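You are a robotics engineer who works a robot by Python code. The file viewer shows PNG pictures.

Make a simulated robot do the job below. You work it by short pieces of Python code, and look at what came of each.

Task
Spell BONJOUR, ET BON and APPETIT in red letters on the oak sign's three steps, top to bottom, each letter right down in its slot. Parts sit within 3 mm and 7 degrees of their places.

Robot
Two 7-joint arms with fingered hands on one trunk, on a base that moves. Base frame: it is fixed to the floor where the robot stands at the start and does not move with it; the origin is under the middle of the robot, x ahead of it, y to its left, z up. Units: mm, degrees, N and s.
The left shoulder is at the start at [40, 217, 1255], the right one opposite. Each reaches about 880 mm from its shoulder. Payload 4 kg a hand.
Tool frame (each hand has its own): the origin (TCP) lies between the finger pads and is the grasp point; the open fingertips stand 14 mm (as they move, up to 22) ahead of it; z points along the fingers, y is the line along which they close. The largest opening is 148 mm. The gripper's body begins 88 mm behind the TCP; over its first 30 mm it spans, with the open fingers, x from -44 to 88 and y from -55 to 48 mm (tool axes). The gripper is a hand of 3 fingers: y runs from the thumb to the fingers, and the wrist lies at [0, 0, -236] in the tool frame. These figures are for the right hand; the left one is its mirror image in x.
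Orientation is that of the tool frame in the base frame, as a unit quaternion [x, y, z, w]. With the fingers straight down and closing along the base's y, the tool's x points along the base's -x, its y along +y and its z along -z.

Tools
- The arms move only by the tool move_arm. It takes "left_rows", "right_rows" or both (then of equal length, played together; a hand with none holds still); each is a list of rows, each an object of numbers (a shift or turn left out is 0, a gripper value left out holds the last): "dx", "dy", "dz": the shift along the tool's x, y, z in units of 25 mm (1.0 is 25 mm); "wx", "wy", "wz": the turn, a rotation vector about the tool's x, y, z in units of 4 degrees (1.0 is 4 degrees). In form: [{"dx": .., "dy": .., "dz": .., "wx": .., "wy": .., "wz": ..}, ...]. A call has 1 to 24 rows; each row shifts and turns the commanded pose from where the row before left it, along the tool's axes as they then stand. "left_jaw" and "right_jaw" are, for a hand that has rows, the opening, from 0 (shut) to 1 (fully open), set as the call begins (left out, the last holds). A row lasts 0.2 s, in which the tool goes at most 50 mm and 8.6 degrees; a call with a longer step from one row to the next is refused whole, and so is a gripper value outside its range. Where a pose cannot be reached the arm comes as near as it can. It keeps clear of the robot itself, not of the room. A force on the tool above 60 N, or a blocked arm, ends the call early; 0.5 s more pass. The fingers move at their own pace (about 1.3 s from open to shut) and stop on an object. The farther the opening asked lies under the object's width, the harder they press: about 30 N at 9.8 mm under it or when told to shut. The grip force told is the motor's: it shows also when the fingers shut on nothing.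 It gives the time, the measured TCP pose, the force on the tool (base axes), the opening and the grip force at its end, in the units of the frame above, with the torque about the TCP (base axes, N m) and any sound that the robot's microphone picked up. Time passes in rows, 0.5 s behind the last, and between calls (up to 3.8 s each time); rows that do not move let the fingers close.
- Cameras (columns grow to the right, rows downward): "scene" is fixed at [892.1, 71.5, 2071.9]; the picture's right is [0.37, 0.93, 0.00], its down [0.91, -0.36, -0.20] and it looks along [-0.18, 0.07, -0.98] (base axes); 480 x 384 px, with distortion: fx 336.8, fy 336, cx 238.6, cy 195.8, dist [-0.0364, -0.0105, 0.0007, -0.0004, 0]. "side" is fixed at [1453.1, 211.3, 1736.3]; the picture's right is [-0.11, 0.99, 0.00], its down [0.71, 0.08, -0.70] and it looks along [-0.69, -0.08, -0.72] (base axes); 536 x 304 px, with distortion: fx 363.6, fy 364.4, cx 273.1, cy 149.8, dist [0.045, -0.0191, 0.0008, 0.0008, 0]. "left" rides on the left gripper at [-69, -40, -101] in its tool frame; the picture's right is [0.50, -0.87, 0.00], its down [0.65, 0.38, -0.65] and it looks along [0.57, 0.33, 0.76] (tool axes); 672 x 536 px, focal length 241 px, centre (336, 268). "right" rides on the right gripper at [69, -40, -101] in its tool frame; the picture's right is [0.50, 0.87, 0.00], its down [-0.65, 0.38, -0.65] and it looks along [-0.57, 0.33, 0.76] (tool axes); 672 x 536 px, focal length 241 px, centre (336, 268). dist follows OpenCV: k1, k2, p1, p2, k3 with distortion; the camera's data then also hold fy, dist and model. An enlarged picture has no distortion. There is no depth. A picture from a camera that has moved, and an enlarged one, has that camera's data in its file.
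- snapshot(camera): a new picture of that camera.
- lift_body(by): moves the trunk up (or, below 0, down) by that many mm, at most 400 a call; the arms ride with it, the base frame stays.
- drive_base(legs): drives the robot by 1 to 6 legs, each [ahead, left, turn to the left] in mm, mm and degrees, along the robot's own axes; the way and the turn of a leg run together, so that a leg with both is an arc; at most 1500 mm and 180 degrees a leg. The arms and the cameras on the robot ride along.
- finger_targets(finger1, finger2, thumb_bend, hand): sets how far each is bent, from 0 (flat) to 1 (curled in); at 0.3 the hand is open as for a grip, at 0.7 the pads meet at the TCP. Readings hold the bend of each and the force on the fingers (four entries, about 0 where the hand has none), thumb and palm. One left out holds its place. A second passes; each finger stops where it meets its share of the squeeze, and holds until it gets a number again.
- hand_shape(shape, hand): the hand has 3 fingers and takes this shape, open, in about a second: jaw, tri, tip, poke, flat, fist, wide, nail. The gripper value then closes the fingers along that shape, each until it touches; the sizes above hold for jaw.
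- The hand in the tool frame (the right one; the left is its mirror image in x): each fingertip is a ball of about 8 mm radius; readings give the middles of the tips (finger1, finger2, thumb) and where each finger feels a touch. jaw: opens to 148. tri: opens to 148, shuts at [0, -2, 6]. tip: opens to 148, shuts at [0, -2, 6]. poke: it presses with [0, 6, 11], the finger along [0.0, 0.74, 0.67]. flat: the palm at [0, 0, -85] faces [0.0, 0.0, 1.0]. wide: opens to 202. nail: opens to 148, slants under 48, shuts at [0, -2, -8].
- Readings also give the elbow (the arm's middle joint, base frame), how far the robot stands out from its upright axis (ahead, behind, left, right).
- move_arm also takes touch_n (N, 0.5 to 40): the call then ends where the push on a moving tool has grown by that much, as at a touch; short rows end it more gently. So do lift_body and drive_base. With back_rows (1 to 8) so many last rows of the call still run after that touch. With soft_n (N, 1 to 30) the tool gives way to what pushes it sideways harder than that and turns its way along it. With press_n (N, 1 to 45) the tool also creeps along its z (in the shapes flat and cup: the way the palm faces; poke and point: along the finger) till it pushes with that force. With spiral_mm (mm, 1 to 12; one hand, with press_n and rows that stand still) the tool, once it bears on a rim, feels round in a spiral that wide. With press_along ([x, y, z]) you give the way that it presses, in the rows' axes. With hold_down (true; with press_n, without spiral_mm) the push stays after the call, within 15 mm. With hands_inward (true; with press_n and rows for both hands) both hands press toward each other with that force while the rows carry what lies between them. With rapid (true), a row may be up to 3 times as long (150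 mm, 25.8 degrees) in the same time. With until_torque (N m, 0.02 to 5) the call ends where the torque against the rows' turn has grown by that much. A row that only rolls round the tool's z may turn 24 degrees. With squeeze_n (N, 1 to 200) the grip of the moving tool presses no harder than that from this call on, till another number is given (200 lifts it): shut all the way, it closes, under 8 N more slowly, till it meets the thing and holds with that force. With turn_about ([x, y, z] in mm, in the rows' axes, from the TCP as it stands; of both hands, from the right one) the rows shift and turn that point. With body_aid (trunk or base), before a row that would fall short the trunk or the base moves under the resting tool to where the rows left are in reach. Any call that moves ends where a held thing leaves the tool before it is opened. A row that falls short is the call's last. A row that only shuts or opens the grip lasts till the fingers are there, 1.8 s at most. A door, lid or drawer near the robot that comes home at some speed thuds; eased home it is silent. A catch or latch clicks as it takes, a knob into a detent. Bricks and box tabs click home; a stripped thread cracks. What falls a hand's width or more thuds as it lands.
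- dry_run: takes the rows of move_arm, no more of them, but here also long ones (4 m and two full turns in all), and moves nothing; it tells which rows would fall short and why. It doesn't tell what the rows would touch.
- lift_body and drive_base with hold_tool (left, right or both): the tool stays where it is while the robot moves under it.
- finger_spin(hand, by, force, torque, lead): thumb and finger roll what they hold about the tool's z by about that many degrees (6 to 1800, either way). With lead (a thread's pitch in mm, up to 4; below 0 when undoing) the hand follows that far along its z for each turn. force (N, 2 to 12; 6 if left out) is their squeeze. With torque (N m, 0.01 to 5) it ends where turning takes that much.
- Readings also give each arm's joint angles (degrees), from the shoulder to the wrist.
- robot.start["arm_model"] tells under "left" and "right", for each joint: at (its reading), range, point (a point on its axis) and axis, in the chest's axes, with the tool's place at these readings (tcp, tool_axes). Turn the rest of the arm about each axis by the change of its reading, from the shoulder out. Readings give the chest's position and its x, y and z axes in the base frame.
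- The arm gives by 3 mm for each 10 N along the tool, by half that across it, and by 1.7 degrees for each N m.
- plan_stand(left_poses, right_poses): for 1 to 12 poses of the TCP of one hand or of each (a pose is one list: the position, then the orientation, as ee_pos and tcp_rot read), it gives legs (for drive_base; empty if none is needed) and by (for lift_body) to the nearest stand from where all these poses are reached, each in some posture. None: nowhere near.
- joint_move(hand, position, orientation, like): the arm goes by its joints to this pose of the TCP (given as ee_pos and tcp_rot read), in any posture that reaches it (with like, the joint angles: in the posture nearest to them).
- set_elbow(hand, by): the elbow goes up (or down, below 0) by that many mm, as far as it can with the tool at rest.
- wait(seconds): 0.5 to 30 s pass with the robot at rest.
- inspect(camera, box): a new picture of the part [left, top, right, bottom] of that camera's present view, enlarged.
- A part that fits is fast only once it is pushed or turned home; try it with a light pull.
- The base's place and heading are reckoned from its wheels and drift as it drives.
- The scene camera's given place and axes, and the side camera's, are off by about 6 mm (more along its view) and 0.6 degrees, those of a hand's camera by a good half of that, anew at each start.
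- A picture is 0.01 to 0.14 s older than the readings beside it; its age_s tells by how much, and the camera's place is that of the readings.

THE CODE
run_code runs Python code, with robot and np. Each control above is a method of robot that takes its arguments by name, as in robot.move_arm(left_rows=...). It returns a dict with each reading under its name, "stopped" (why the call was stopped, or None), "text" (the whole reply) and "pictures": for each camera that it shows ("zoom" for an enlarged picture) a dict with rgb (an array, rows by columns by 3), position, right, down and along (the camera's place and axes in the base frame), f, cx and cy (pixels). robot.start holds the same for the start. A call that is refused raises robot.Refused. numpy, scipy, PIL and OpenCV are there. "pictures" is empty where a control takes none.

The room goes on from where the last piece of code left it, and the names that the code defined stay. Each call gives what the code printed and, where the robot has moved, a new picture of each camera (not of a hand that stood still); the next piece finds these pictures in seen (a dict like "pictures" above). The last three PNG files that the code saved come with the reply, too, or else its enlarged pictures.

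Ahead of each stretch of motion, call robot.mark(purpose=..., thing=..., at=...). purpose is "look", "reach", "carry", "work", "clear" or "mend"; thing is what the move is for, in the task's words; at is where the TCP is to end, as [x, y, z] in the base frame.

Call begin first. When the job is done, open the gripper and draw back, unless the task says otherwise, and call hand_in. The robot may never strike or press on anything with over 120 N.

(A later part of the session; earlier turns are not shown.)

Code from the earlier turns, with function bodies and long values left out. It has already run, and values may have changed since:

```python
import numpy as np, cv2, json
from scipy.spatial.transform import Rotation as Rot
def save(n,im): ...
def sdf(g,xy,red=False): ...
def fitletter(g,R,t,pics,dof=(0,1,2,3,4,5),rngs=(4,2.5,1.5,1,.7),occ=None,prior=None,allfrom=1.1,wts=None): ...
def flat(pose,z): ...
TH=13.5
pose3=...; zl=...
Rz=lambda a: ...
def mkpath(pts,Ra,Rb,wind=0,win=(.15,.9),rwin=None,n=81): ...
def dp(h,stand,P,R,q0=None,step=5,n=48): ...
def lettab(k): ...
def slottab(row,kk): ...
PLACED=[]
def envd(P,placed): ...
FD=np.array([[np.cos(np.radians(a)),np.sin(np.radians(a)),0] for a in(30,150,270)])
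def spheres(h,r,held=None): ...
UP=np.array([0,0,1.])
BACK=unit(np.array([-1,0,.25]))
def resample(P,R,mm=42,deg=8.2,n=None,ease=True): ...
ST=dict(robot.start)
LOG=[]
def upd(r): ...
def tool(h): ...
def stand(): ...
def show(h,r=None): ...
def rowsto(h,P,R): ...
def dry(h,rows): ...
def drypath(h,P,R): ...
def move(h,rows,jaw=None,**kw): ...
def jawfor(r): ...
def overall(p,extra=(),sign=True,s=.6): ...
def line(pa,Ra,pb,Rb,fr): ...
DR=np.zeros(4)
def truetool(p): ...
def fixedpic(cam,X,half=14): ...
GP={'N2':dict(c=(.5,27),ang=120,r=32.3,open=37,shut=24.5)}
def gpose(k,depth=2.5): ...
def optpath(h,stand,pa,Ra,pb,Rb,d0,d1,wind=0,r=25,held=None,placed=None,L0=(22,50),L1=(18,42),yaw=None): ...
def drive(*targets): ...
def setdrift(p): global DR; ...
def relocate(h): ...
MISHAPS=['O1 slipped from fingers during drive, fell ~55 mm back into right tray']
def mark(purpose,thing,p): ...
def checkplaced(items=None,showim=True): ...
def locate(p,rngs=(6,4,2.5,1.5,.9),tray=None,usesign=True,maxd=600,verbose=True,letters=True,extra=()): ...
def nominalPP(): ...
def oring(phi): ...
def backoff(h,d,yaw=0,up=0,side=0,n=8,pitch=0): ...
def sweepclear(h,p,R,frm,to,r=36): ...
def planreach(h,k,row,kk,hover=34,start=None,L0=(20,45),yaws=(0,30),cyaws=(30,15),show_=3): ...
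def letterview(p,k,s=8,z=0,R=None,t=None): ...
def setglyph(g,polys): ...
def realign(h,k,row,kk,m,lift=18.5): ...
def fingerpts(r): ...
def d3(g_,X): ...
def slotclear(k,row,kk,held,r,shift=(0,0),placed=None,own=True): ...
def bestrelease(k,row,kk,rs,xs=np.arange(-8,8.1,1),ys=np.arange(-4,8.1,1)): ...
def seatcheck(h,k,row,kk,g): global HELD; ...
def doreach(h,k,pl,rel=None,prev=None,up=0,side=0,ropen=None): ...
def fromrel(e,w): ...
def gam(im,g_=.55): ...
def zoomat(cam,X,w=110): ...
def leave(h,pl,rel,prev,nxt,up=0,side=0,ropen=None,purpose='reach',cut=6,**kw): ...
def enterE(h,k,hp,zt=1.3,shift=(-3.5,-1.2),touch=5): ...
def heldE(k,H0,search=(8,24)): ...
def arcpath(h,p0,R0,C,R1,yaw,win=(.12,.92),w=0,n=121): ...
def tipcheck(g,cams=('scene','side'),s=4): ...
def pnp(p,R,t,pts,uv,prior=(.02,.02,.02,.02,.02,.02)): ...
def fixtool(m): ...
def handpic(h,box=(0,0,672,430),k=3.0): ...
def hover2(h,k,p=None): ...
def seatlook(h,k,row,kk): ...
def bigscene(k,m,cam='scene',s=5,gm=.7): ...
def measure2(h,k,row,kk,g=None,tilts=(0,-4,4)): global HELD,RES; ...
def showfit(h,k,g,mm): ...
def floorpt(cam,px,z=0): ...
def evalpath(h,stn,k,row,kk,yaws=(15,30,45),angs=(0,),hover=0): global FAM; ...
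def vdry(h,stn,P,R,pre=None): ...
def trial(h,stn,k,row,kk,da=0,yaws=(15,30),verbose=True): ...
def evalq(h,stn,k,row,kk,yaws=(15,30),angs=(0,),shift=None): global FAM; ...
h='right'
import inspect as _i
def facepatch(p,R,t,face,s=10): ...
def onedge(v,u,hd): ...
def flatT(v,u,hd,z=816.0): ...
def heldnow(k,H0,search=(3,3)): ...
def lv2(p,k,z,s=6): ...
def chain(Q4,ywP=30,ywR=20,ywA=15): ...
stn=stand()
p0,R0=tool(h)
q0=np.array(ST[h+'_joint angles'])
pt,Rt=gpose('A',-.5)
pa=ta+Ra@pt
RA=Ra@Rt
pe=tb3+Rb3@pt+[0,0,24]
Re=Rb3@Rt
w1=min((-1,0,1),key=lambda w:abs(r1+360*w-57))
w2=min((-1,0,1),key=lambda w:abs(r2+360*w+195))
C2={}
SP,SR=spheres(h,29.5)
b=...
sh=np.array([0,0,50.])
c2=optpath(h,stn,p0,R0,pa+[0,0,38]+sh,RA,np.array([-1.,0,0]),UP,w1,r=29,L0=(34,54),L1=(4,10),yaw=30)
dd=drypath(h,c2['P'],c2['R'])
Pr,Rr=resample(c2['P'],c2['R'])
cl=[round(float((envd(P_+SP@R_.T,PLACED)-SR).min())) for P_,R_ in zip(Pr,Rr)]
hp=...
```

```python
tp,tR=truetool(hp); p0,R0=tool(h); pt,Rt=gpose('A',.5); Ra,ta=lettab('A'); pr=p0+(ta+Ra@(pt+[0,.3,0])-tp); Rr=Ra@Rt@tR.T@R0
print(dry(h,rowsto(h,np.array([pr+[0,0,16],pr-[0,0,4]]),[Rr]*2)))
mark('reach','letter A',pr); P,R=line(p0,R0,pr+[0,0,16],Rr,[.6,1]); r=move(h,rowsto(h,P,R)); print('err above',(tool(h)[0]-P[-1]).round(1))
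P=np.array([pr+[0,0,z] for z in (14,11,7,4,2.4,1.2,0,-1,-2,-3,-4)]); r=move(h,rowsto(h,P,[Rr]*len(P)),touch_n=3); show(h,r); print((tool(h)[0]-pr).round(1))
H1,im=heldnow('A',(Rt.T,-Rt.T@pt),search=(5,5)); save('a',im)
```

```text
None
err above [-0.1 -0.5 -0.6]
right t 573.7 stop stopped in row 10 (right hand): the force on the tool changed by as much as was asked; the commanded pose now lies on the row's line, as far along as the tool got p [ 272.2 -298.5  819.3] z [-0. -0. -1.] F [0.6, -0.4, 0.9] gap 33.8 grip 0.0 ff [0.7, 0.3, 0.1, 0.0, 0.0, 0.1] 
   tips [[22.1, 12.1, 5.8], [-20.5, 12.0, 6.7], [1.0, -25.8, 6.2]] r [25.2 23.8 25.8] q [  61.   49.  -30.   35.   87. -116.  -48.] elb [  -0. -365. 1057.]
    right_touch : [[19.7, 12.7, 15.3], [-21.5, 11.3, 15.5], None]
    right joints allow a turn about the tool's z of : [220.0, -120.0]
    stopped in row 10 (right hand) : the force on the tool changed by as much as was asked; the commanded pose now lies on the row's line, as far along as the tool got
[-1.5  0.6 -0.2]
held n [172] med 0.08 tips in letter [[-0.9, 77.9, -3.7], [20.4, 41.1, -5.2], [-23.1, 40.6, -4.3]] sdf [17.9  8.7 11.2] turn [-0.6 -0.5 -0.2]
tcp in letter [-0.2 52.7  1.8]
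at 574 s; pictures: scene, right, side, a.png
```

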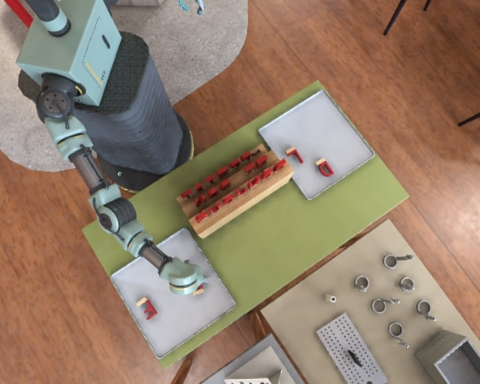

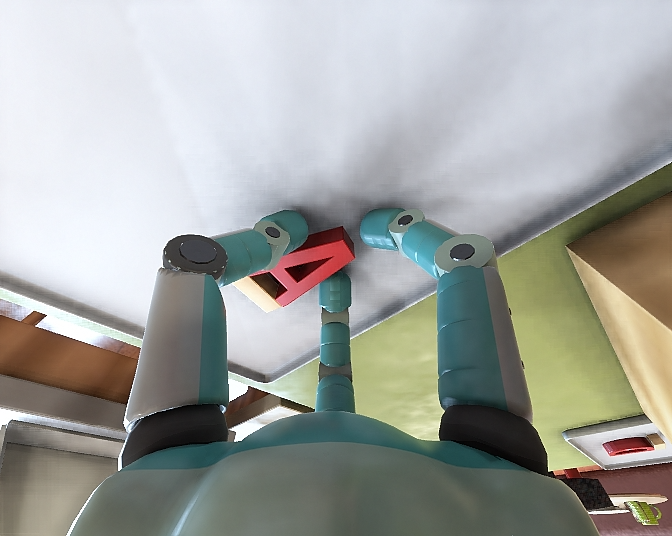

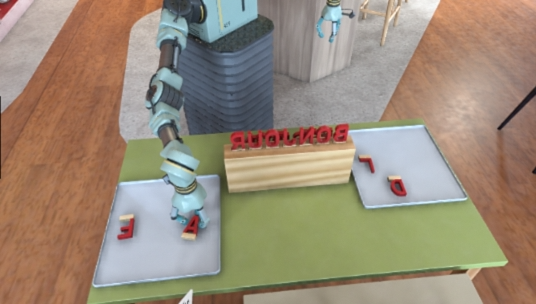

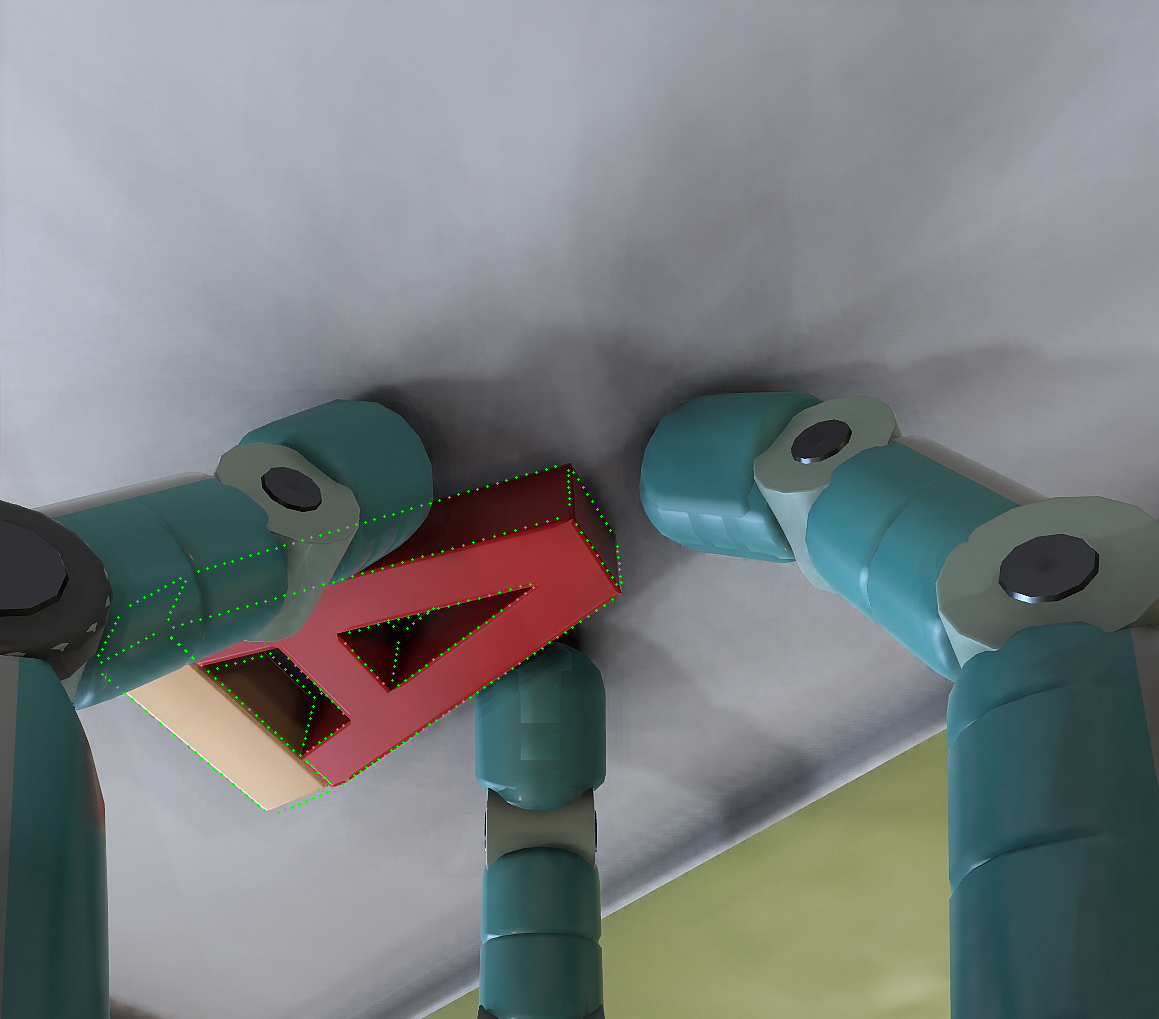

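```python
p1,R1=tool(h); sh=(R1@H1[0])@[0,-.8,0]; mark('work','letter A',p1)
r=move(h,rowsto(h,np.array([p1+sh*.6+[0,0,-.1],p1+sh+[0,0,-.5],p1+sh+[0,0,-.8]]),[R1]*3),jaw=jawfor(15),squeeze_n=11); show(h,r)
pt,Rt=gpose('A',0.5); HELD,im=heldnow('A',(Rt.T,-Rt.T@pt),search=(4,5)); save('a',im)
```

```text
right t 575.6 stop stopped in row 3 (right hand): the held thing left the tool; the commanded pose is now the measured one p [ 274.4 -298.6  817.7] z [-0. -0. -1.] F [0.2, 0.4, 0.1] gap 16.1 grip 8.0 ff [0.0, 0.1, 0.0, 0.1, 0.0, 0.0] 
   tips [[7.8, 5.1, 2.5], [-6.6, 5.0, 2.7], [-0.5, -11.9, 2.7]] r [ 9.3  8.3 11.9] q [  62.   48.  -30.   34.   87. -115.  -49.] elb [  -0. -365. 1057.]
    right joints allow a turn about the tool's z of : [220.0, -120.0]
    stopped in row 3 (right hand) : the held thing left the tool; the commanded pose is now the measured one
held n [60] med 0.03 tips in letter [[5.7, 68.0, -2.4], [12.1, 55.1, -2.9], [-5.7, 52.9, -2.7]] sdf [ 8.   3.5 -3.3] turn [-0.6 -0.5  3.3]
tcp in letter [ 4.7 58.7 -0. ]
at 576 s; pictures: scene, right, side, a.png
```

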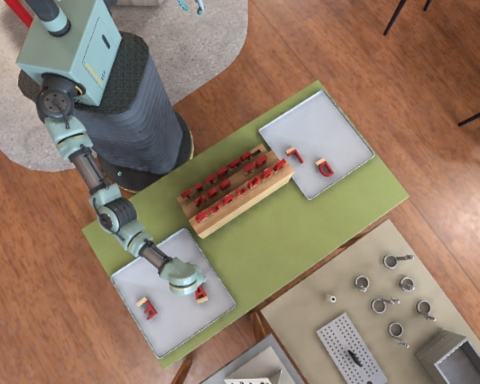

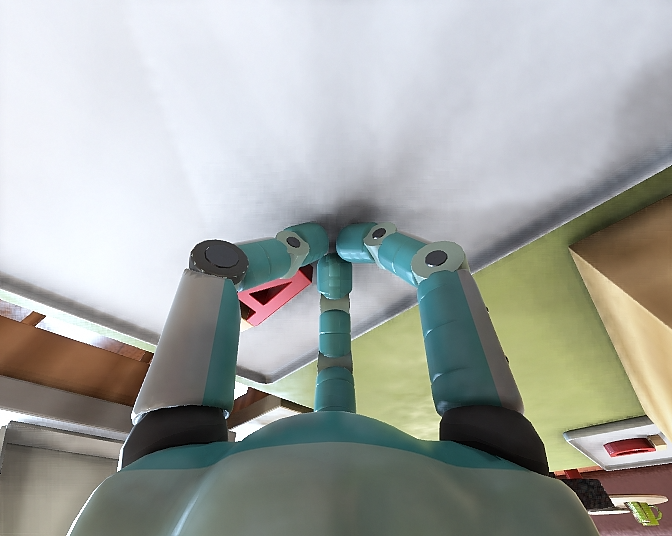

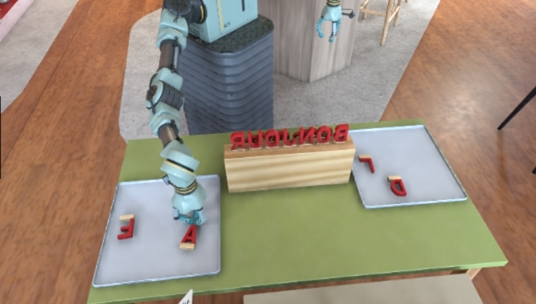

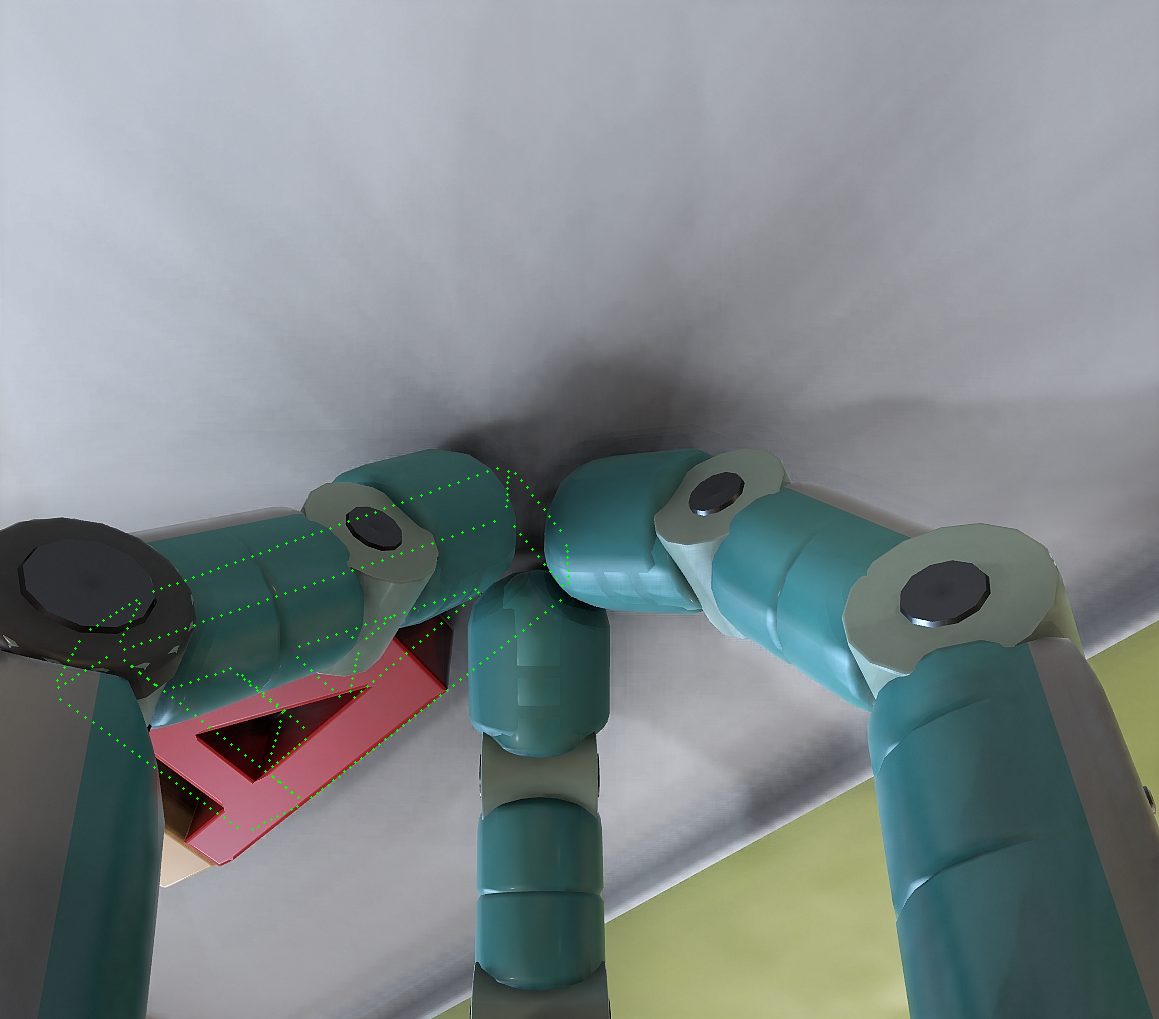

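```python
MISHAPS.append('the A slid ~30 mm in its tray out of the first grip (not lifted)')
import re,ast
D_=[]
for h_,t_ in LOG:
    if h_!='right' or not t_: continue
    try:
        b=ast.literal_eval(re.search(r'right_bend: (.*)',t_).group(1)); T=np.array(ast.literal_eval(re.search(r'right_fingertips: (.*)',t_).group(1))); f=np.array(ast.literal_eval(re.search(r'right_finger forces: (.*)',t_).group(1)))[[0,1,4]]
        for j in range(3): D_.append((j,b[j],np.hypot(*T[j,:2]),T[j,2],f[j]))
    except Exception as e: pass
D_=np.array(D_); U=D_[D_[:,4]<.3]
for b in np.unique(U[:,1]):
    s=U[U[:,1]==b]; print(b,len(s),s[:,2].mean().round(1),s[:,3].mean().round(1),end=' | ')
Ld=D_[D_[:,4]>6]; print()
for b in np.unique(Ld[:,1]):
    s=Ld[Ld[:,1]==b]; print(b,len(s),s[:,2].mean().round(1),s[:,3].mean().round(1),end=' | ')
print(); print(ST['right_bend'])
g=handpic(h,(0,0,672,536),3); g['dr']=DR.copy(); g['nz']=hp['nz'].copy(); R0_,t0_=flat(pose3['A'],zl); ps=[fixedpic(c_,t0_) for c_ in ('scene','side')]; best=None
for dy in (-24,-28,-32,-36):
  for dx in (-6,-2,2,6):
    for da in (-5,0,5):
        R_,t_,inf=fitletter('A',R0_@Rz(da),t0_+R0_@[dx,dy,0],ps,dof=(0,1,5),rngs=(3,2,1.2,.8),prior=[.05]*6); sc=sum(inf['n'])*np.exp(-3*inf['med'])
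        if best is None or sc>best[0]: best=(sc,R_,t_,inf)
_,R_,t_,inf=best; pose3['A']=np.array([t_[0],t_[1],np.degrees(np.arctan2(R_[1,0],R_[0,0]))]); Ra,ta=lettab('A'); print(ta.round(1),np.degrees(np.arctan2(Ra[1,1],Ra[0,1])).round(1),inf['n'],((t_-t0_)@R0_).round(1))
save('a',np.hstack([letterview(p_,'A') for p_ in ps+[g]]))
```

```text
0.48 7 48.8 6.3 | 0.49 4 48.2 6.1 | 0.54 5 35.7 5.7 | 0.55 11 36.2 5.8 | 0.56 13 33.5 5.5 | 0.57 5 31.2 5.9 | 0.58 10 30.2 6.2 | 0.59 4 29.0 6.3 | 0.61 7 25.1 6.2 | 0.63 16 20.8 6.0 | 0.64 33 19.0 6.1 | 0.65 6 17.9 5.5 | 0.66 1 11.9 2.7 | 0.67 3 9.3 4.1 | 0.68 1 8.2 3.8 | 0.69 1 9.7 6.3 | 0.7 2 8.3 7.3 | 0.71 4 8.1 2.8 | 0.72 2 6.4 4.8 | 
0.59 4 28.7 4.8 | 0.6 15 25.3 5.2 | 0.61 32 24.7 5.0 | 0.62 5 24.7 4.9 | 0.65 1 14.5 4.7 | 0.66 9 14.9 6.1 | 0.67 10 12.7 5.3 | 0.68 8 12.3 4.8 | 0.7 2 9.2 3.8 | 0.71 8 8.2 3.4 | 
[0.71, 0.71, 0.66]
[ 355.6 -313.3  816.8] 166.8 [229, 303] [  5.  -31.3   0. ]
at 576 s; pictures: a.png
```

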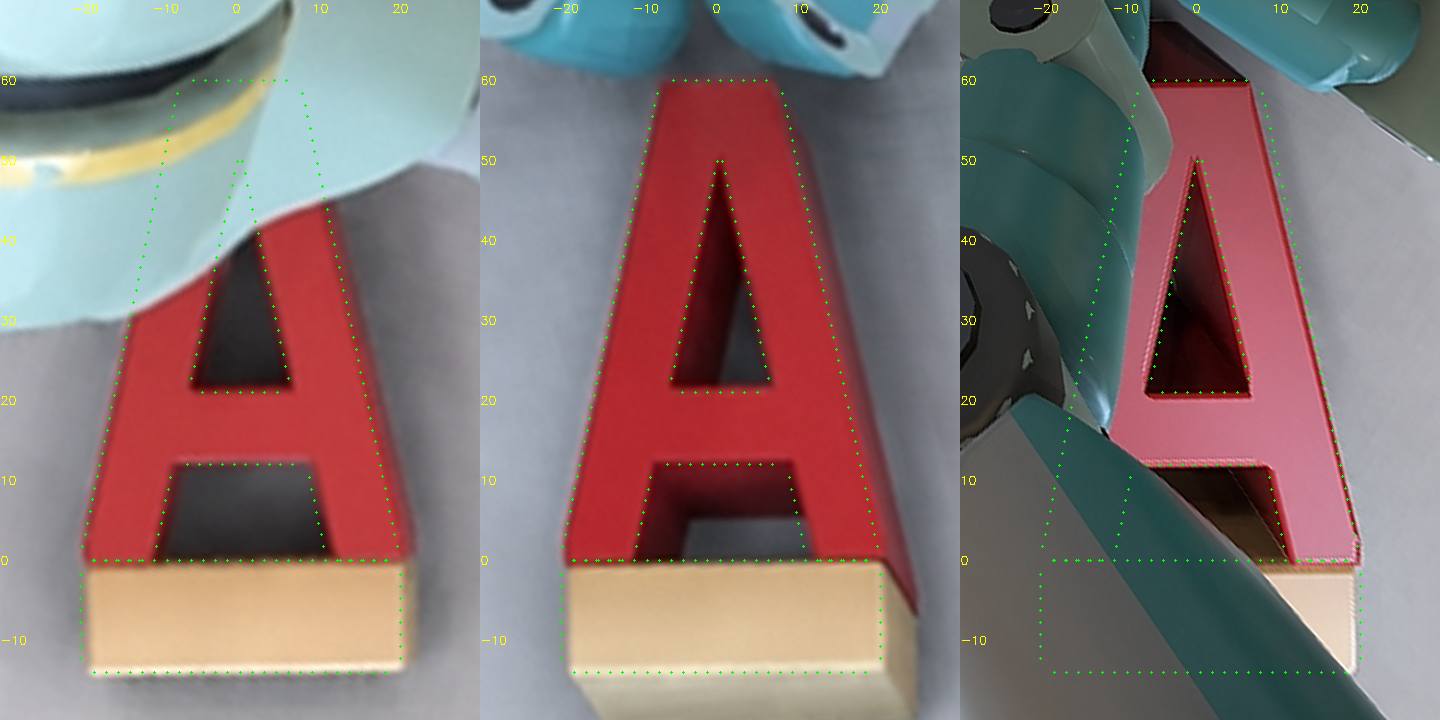

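```python
def bendfor(r): return .7-(r-8)/188
def fingerpts3(rs):
    o_=[fingerpts(r_) for r_ in rs]; return np.array([o_[j][0][j] for j in range(3)]),np.array([o_[j][1][j] for j in range(3)])
stn=stand(); p0,R0=tool(h); q0=np.array(ST[h+'_joint angles']); Rb3,tb3=slottab(0,3); print(np.round(stn,1),np.round(q0))
for ang in (216,336):
    GP['A']=dict(c=(-9.2,44.5),ang=ang,r=20,open=38,shut=15); pt,Rt=gpose('A',0); pa=ta+Ra@pt; RA=Ra@Rt; pe=tb3+Rb3@pt+[0,0,24]; Re=Rb3@Rt
    dirs=[round(np.degrees(np.arctan2(*(Rt@e)[:2]))%360) for e in FD]; rs=[{96:26.5,216:17.7,336:12}[d] for d in dirs]
    F,Rr_=fingerpts3(rs); X=F@Rt.T+pt; print('ang',ang,'dirs',dirs,'tips',X[:,0].round(1).tolist(),'sdf',sdf('A',X[:,0,:2]).round(1),'P1',(d3('P',X+[-51,0,0])-Rr_).min(1).round(1),'step',(np.hypot(np.maximum(X[...,1]+2,0),np.maximum(X[...,2]-(21-TH/2),0))-Rr_).min(1).round(1))
    r1=mkpath([p0,pa],R0,RA,0,n=2)[2]; r2=mkpath([pa,pe],RA,Re,0,n=2)[2]; print('  roll to grasp',round(r1),'carry',round(r2))
    for dv_ in (30,40):
        Q4=(stn[0]+dv_,stn[1],stn[2],stn[3]); sh=np.array([-dv_,0,0.]); b=line(p0+[0,0,25],R0,pa+sh+[0,0,30],RA,[.01,.5,1])
        m_=dry(h,rowsto(h,np.vstack([b[0],pa+sh+[7,0,-3]]),list(b[1])+[RA])); qa=q0.copy(); qa[6]+=r1
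        for w in (-1,0,1):
            if abs(r2+360*w)>290: continue
            c3=optpath(h,Q4,pa,RA,pe,Re,UP,BACK,w,r=24,held=(pt,Rt),yaw=20); d3_=dp(h,Q4,c3['P'],c3['R'],q0=qa,step=10); c=resample(c3['P'],c3['R'],n=18,ease=False)
            dd=dry(h,rowsto(h,np.vstack([b[0],pa+sh,c[0]+sh,pe+sh+[-4,0,-24]]),list(b[1])+[RA]+list(c[1])+[Re]))
            print('  ',dv_,round(c3['roll']),d3_ and (round(d3_['m']),round(d3_['jump']),d3_['q'][-1].round().astype(int).tolist()),'| margin',m_ and m_[:60],'| all',dd and dd[:110])
```

```text
[-528.1 -204.7   43.7 1152.4] [  62.   48.  -30.   34.   87. -115.  -49.]
ang 216 dirs [336, 96, 216] tips [[-14.1, 55.5, -6.0], [17.2, 41.7, -6.0], [-19.6, 30.2, -6.0]] sdf [5.5 5.7 5.7] P1 [36.8 -2.2 40.8] step [49.2 31.6  5.1]
  roll to grasp -26 carry 167
   30 -193 (9, 13, [83, -13, -137, 67, 95, -146, -127]) | margin None | all None
   30 167 (-7, 81, [43, -6, -61, 67, -11, -127, 166]) | margin None | all row 17, 18, 19, 20, 21, 22, 23 (row 17: joint 7 at its end (1 is at the shoulder); short by 27.0 mm and 10.0 d
   40 -193 (8, 13, [83, -14, -137, 68, 98, -148, -124]) | margin None | all None
   40 167 (-11, 78, [43, -6, -62, 68, -10, -129, 167]) | margin None | all row 17, 18, 19, 20, 21, 22, 23 (row 17: joint 7 at its end (1 is at the shoulder); short by 28.0 mm and 10.0 d
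ang 336 dirs [96, 216, 336] tips [[17.2, 41.7, -6.0], [-19.6, 30.2, -6.0], [-14.1, 55.5, -6.0]] sdf [5.7 5.7 5.5] P1 [-2.2 40.8 36.8] step [31.6  5.1 49.2]
  roll to grasp 94 carry 167
   30 -193 (9, 13, [83, -13, -137, 67, 95, -146, -7]) | margin None | all None
   30 167 (5, 320, [83, -13, -137, 67, 95, -146, -7]) | margin None | all row 12, 13, 14, 15, 16, 17, 18, 19, 20, 21, 22, 23 (row 12: joint 2, 6 at its end (1 is at the shoulder); shor
   40 -193 (8, 13, [83, -14, -137, 68, 98, -148, -4]) | margin None | all None
   40 167 (2, 318, [83, -14, -137, 68, 98, -148, -4]) | margin None | all row 12, 13, 14, 15, 16, 17, 18, 19, 20, 21, 22, 23 (row 12: joint 2, 6 at its end (1 is at the shoulder); shor
at 576 s; pictures: scene, side
```

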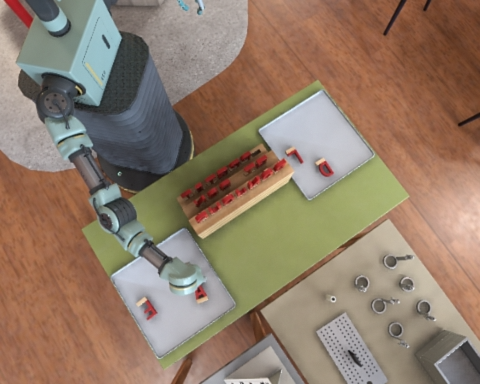

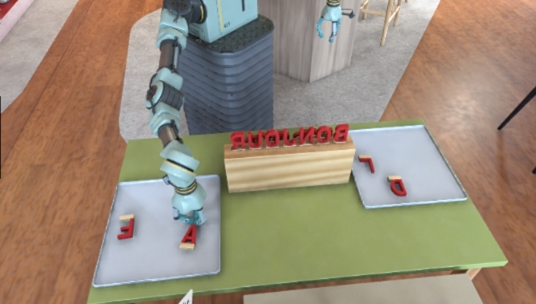

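```python
PURP='mend'; GP['A']=dict(c=(-9.2,44.5),ang=216,r=20,open=38,shut=15); pt,Rt=gpose('A',0); pa=ta+Ra@(pt+[-4,0,0]); RA=Ra@Rt
tp,tR=truetool(g); off=tp-p0; off[2]=-2.1; pre=pa+[-32,0,34]-off
P,Rs=line(p0,R0,pre,RA,[.05,.3,.6,.85,1]); P[:,2]=p0[2]+(pre[2]-p0[2])*np.array([.25,.6,.85,.97,1])
mark('reach','letter A',pa); r=move(h,rowsto(h,P,Rs),jawfor(18)); show(h,r)
r=upd(robot.finger_targets(finger1=bendfor(12),finger2=bendfor(39),thumb_bend=bendfor(17.7),hand=h)); show(h,r); print(ST['right_bend'],ST['right_shape'])
```

```text
right t 577.2 stop None p [ 277.1 -317.4  852.9] z [ 0.  0. -1.] F [0.1, 0.2, 0.0] gap 19.6 grip 0.1 ff [0.0, 0.1, 0.0, 0.0, 0.0, 0.0] 
   tips [[15.2, 8.4, 6.2], [-15.9, 8.2, 6.0], [-0.3, -18.2, 6.5]] r [17.4 17.9 18.2] q [  64.   51.  -28.   36.   90. -121.  -72.] elb [   1. -381. 1071.]
    right joints allow a turn about the tool's z of : [240.0, -100.0]
right t 578.5 stop None p [ 277.1 -317.6  852.8] z [ 0.  0. -1.] F [1.1, 0.6, -0.1] gap 13.3 grip 0.1 ff [0.0, 0.0, 0.0, 0.0, 0.1, 0.1] 
   tips [[12.6, 6.9, 5.2], [-30.5, 17.4, 5.4], [0.9, -19.6, 6.1]] r [14.4 35.1 19.6] q [  64.   51.  -28.   36.   90. -121.  -72.] elb [   1. -381. 1071.]
    left_mean force : [-0.05, -0.23, -0.27]
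    right_mean force : [-0.05, 0.2, -0.04]
[0.67, 0.55, 0.64] fingers
at 579 s; pictures: scene, right, side
```

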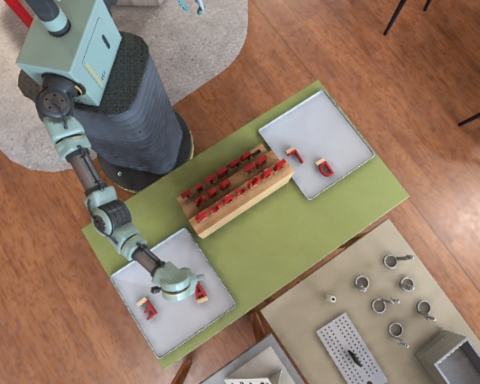

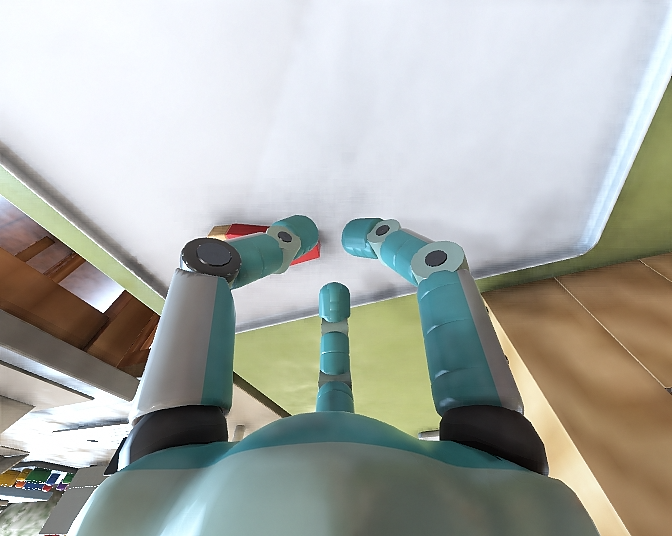

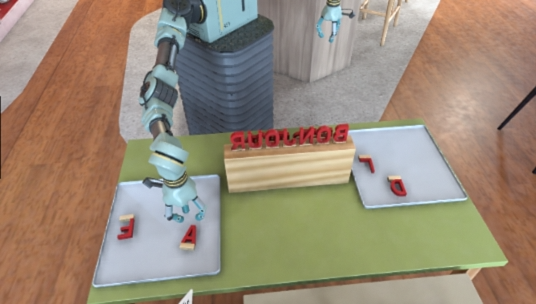

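```python
cur=stand(); r=drive((cur[0]+32,cur[1],cur[2])); p=relocate(h); show(h); print(np.round(stand(),1)); hp=hover2(h,'A',p)
tp,tR=truetool(hp); Ra,ta=lettab('A'); H1,im=heldnow('A',(tR.T@Ra,tR.T@(ta-tp)),search=(2,2)); save('b',im)
```

```text
legs [[23.0, -22.0, 0.0]] -> [-496.6 -203.6   43.8 1153.9] None
coarse (np.float64(4.9821198838996565), 0, array([ 2., -2.,  0.]), np.float64(1.2042488722326132)) 33
drift [-2.1   5.68  0.   -0.68] nz [ 0.  0.  0. -0.  0. -0.]
locate [14.38  2.61  3.08  1.08 -5.04 -1.45] med 0.068 [('A', 86)] 11
drift [ 0.19 42.28  0.   -2.86] nz [ 8.76  0.95  1.68  0.98 -3.63 -3.12]
right t 580.3 stop None p [ 304.9 -308.1  854.3] z [ 0. -0. -1.] F [0.6, 0.8, 0.0] gap 13.3 grip 0.0 ff [0.0, 0.1, 0.0, 0.1, 0.0, 0.1] 
   tips [[12.6, 6.9, 5.2], [-34.2, 18.4, 6.1], [0.9, -19.6, 6.1]] r [14.4 38.8 19.6] q [  64.   51.  -29.   36.   89. -122.  -72.] elb [  31. -360. 1070.]
[-495.3 -168.1   41.6 1153.9]
locate [-3.73 -1.25  0.49  0.    0.    0.  ] med 0.3 [('A', 88)] 0
letter refit [92] [-1.5  0.2  0. ] 0.07
true-read [ 4.43 -2.7  -3.04] [-0.16  0.03  0.05]
A at [ 355.1 -314.7  816.8] heading 164.3 tips in letter [[-14.8, 58.0, 29.2], [30.0, 40.2, 28.2], [-20.7, 29.6, 28.4]] tcp [-8.6 45.1 34.4]
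held n [90] med 0.06 tips in letter [[-14.7, 58.3, 30.1], [30.0, 40.4, 28.6], [-20.7, 30.0, 29.4]] sdf [ 6.7 17.9  6.7] turn [ 0.1 -0.7  0.2]
tcp in letter [-8.4 45.4 35.3]
at 580 s; pictures: scene, right, left, side, a.png, b.png
```

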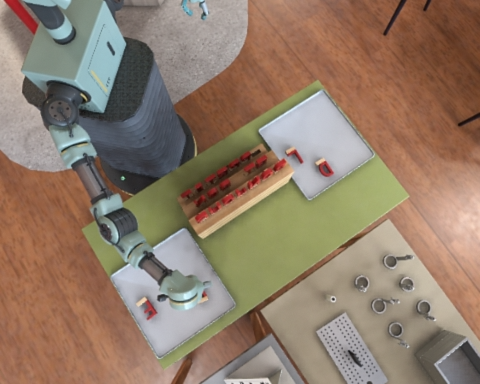

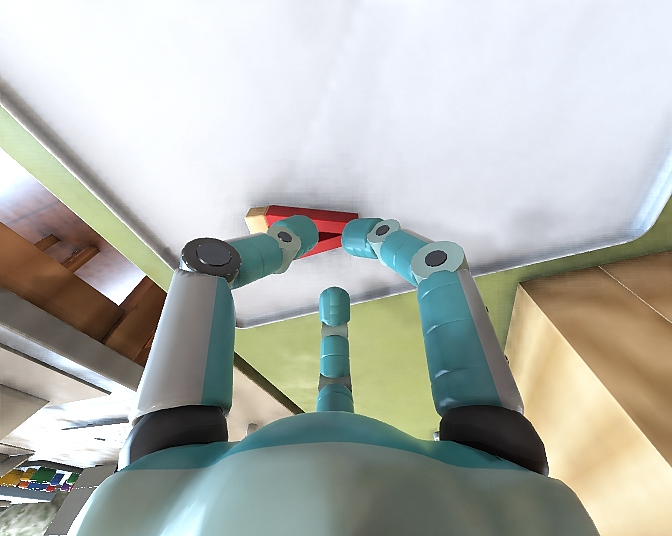

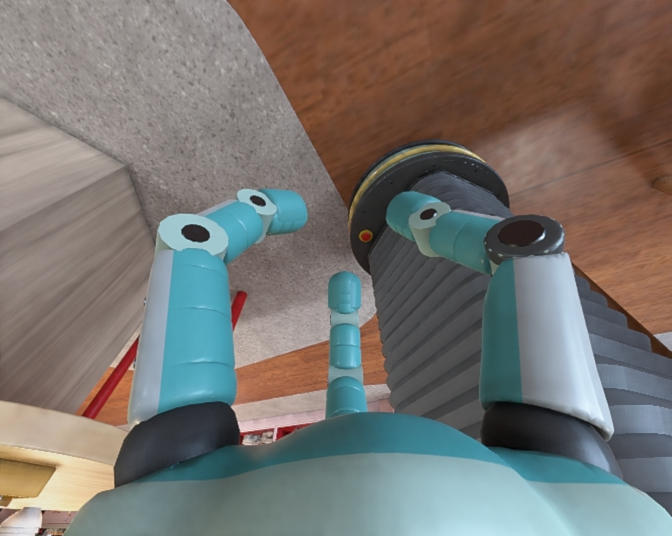

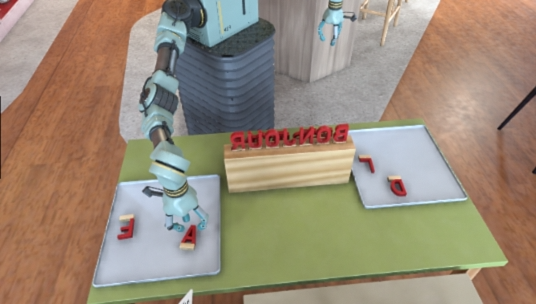

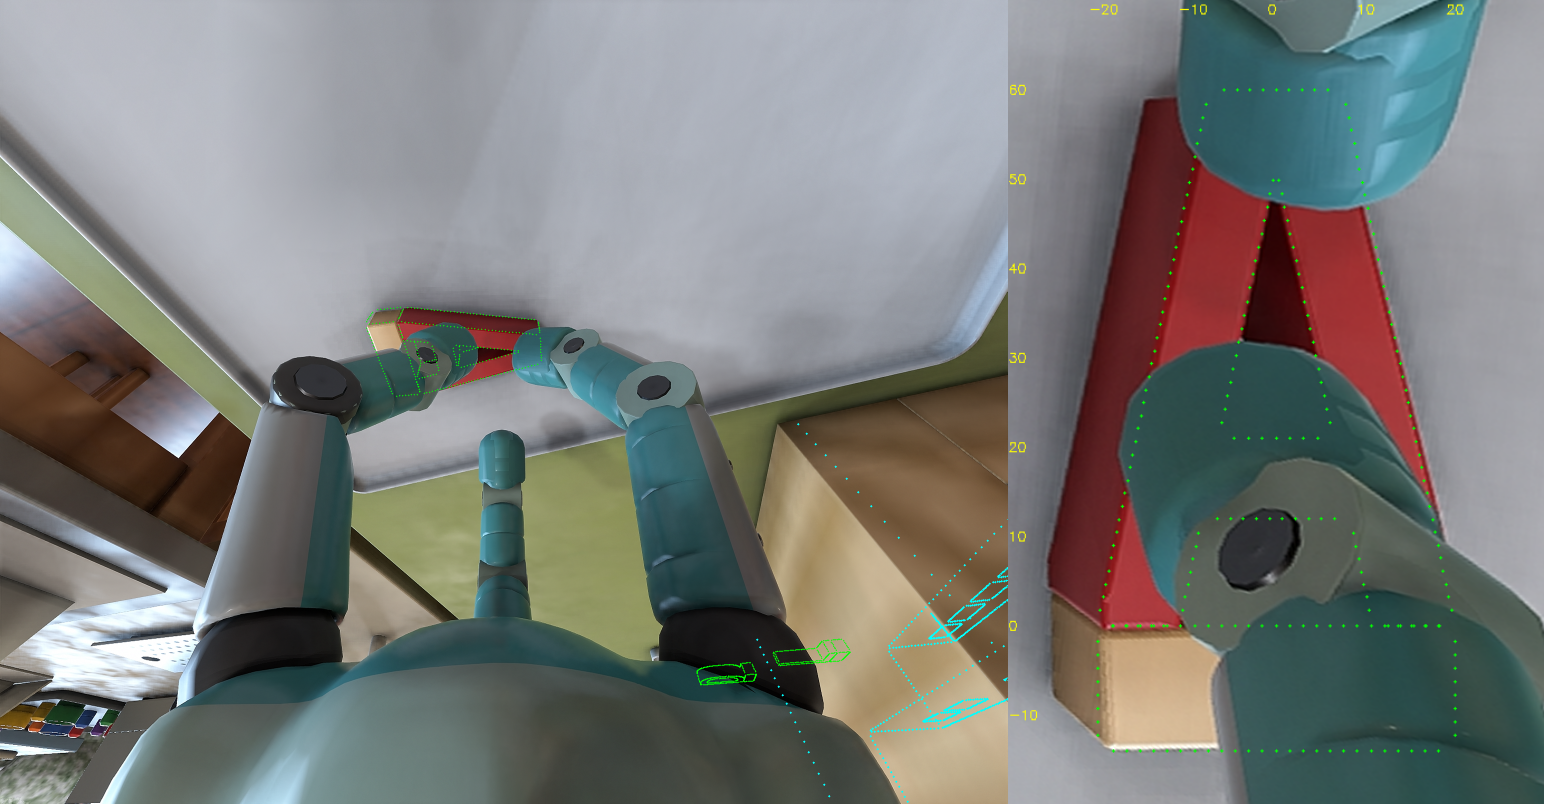

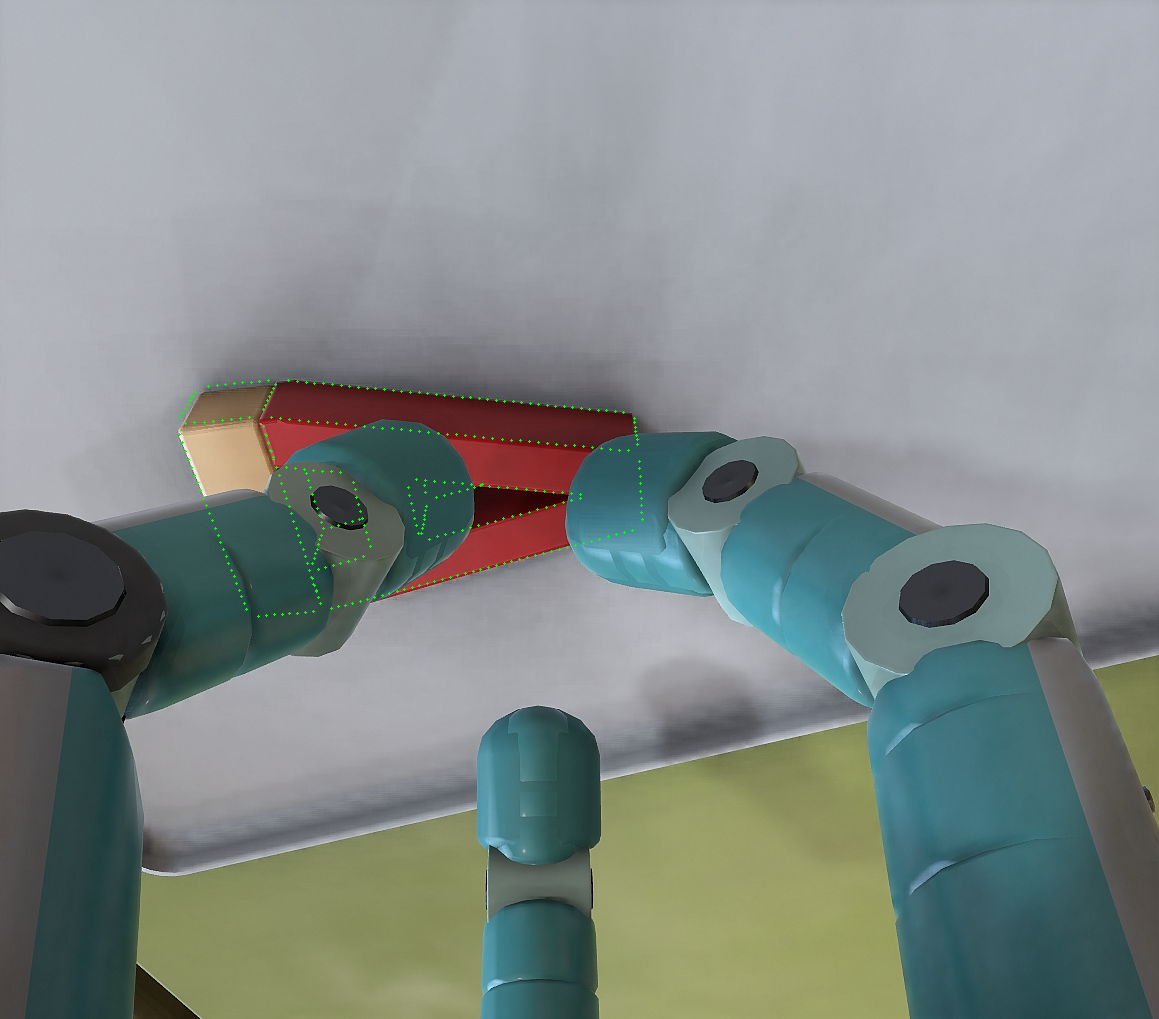

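```python
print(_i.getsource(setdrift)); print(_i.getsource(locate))
DR[:]=[-0.1,3.68,0,-0.68]; pose3['A']=np.array([t_[0],t_[1],np.degrees(np.arctan2(R_[1,0],R_[0,0]))]); Ra,ta=lettab('A'); p0,R0=tool(h); print(np.round(stand(),1),p0.round(1))
tcl=-H1[0].T@H1[1]; print('true by A - read',(ta+Ra@tcl-p0).round(1),np.degrees(Rot.from_matrix(Ra@H1[0].T@R0.T).as_rotvec()).round(2))
p=handpic(h,(0,0,672,536),3); p['dr']=DR.copy(); p['nz']=np.zeros(6); locate2(p,(5,4,3,2,1.2,.8),RP=5); tp,tR=truetool(p); print((tp-p0).round(1)); save('a',overall(p,s=.6))
```

```text
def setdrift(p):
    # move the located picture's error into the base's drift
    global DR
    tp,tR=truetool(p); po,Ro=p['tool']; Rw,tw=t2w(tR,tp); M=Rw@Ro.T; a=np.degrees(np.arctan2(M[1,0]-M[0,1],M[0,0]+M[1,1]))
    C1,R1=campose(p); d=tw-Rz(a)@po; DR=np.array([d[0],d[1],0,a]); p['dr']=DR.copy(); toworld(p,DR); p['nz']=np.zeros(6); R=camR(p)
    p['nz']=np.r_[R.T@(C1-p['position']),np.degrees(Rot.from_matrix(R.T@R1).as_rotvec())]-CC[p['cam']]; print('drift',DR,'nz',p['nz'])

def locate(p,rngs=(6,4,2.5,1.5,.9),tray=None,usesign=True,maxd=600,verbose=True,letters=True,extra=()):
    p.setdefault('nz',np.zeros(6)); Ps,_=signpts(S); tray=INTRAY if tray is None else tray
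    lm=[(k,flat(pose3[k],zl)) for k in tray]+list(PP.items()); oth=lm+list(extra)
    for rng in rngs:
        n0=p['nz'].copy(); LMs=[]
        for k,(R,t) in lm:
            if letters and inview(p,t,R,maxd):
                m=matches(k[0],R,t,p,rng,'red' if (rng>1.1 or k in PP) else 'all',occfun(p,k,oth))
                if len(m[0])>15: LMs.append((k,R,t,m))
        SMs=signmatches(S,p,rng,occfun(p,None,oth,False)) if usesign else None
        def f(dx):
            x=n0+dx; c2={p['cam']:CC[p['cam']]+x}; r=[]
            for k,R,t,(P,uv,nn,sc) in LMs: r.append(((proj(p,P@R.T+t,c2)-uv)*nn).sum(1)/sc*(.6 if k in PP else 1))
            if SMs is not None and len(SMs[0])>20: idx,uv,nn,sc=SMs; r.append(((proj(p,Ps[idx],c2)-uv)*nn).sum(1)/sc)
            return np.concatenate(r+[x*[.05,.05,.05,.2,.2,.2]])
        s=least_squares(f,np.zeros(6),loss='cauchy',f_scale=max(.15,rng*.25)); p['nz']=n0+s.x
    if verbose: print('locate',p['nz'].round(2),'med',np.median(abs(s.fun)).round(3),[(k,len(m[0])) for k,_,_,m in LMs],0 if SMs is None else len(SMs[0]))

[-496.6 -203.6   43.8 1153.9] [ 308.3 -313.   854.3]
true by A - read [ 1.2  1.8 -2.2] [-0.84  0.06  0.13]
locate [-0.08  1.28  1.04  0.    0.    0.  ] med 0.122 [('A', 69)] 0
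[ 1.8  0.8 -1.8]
at 580 s; pictures: a.png
```

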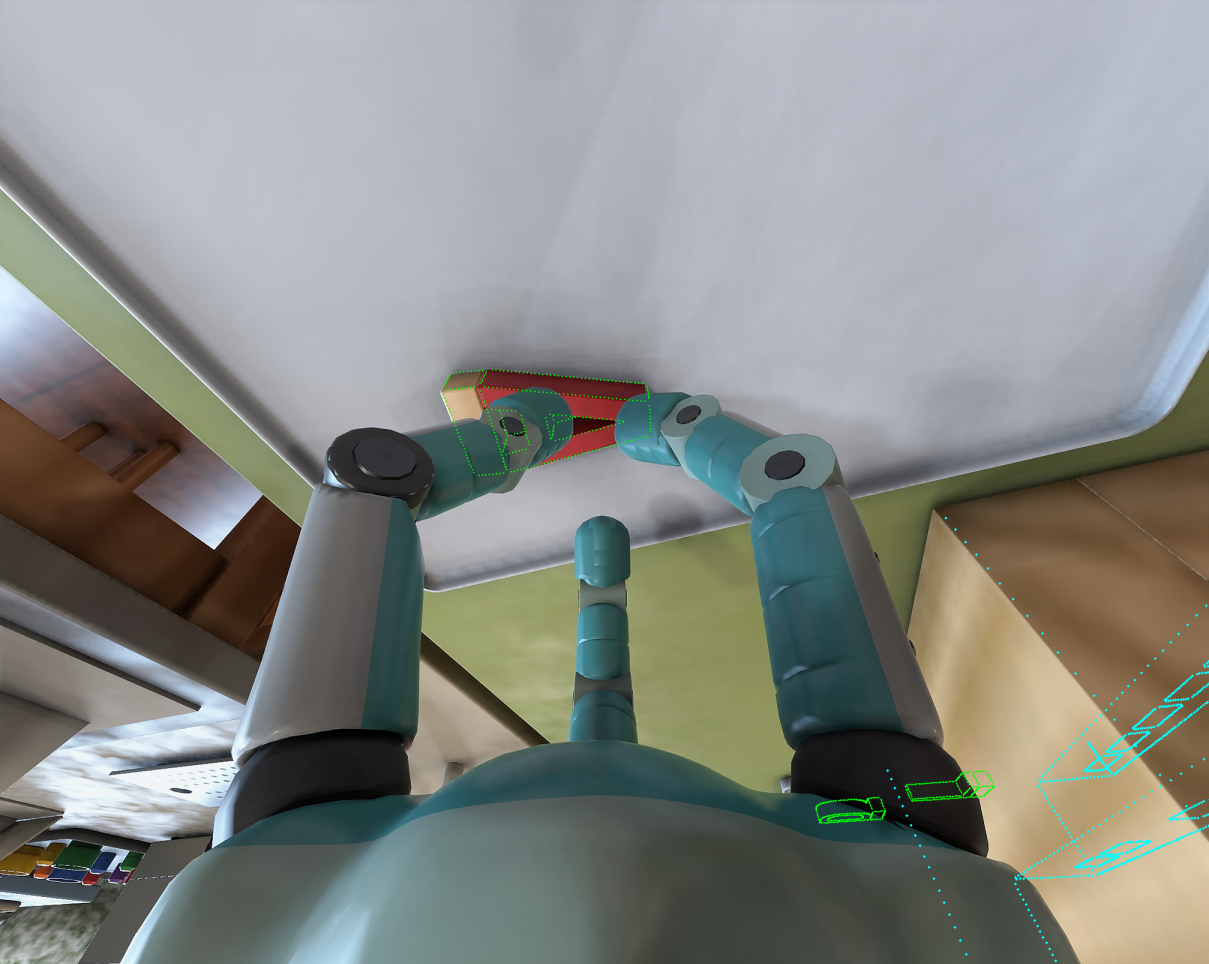

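```python
tcl=np.array([-8.5,45.2,34.8]); RL=R0@H1[0]; RL=Rz(np.degrees(np.arctan2(RL[1,0],RL[0,0])))
def at(x,z): return p0+RL@(np.array([x,42.7,z])-tcl)
mark('reach','letter A',at(-10.3,.5)); r=move(h,rowsto(h,np.array([at(-12,25),at(-13.4,17)]),[R0]*2)); print((tool(h)[0]-at(-13.4,17)).round(1))
P=np.array([at(x,z) for x,z in ((-13.4,14.5),(-13.4,11),(-13.2,7.5),(-12.3,4.6),(-11,3),(-10.5,1.7),(-10.4,.5),(-10.4,-.5),(-10.4,-1.5),(-10.4,-2.5),(-10.4,-3.5))]); r=move(h,rowsto(h,P,[R0]*len(P)),touch_n=3); show(h,r); print((tool(h)[0]-at(-10.4,.5)).round(1))
H2,im=heldnow('A',(Rt.T,-Rt.T@np.array([-10.4,42.7,.8])),search=(4,4)); save('a',im)
```

```text
[-0.1 -2.5 -0.6]
right t 584.2 stop stopped in row 11 (right hand): the force on the tool changed by as much as was asked; the commanded pose now lies on the row's line, as far along as the tool got p [ 312.1 -312.7  818.8] z [ 0.  0. -1.] F [-0.1, -0.2, 3.0] gap 13.9 grip 0.5 ff [0.0, 2.1, 0.0, 0.0, 0.1, 0.0] 
   tips [[12.6, 6.9, 5.2], [-33.9, 20.8, 5.6], [0.1, -19.3, 6.2]] r [14.4 39.8 19.3] q [  63.   49.  -29.   30.   84. -113.  -80.] elb [  34. -361. 1064.]
    right_touch : [None, [-35.1, 17.4, 15.2], None]
    right joints allow a turn about the tool's z of : [250.0, -90.0]
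    stopped in row 11 (right hand) : the force on the tool changed by as much as was asked; the commanded pose now lies on the row's line, as far along as the tool got
[ 1.8  2.7 -1.2]
held n [146] med 0.05 tips in letter [[-19.7, 55.7, -2.6], [26.5, 40.9, -3.9], [-24.2, 27.1, -4.3]] sdf [11.  14.7  9.6] turn [-1.6 -0.6 -1.5]
tcp in letter [-13.2  42.8   2.2]
at 584 s; pictures: scene, right, side, a.png
```

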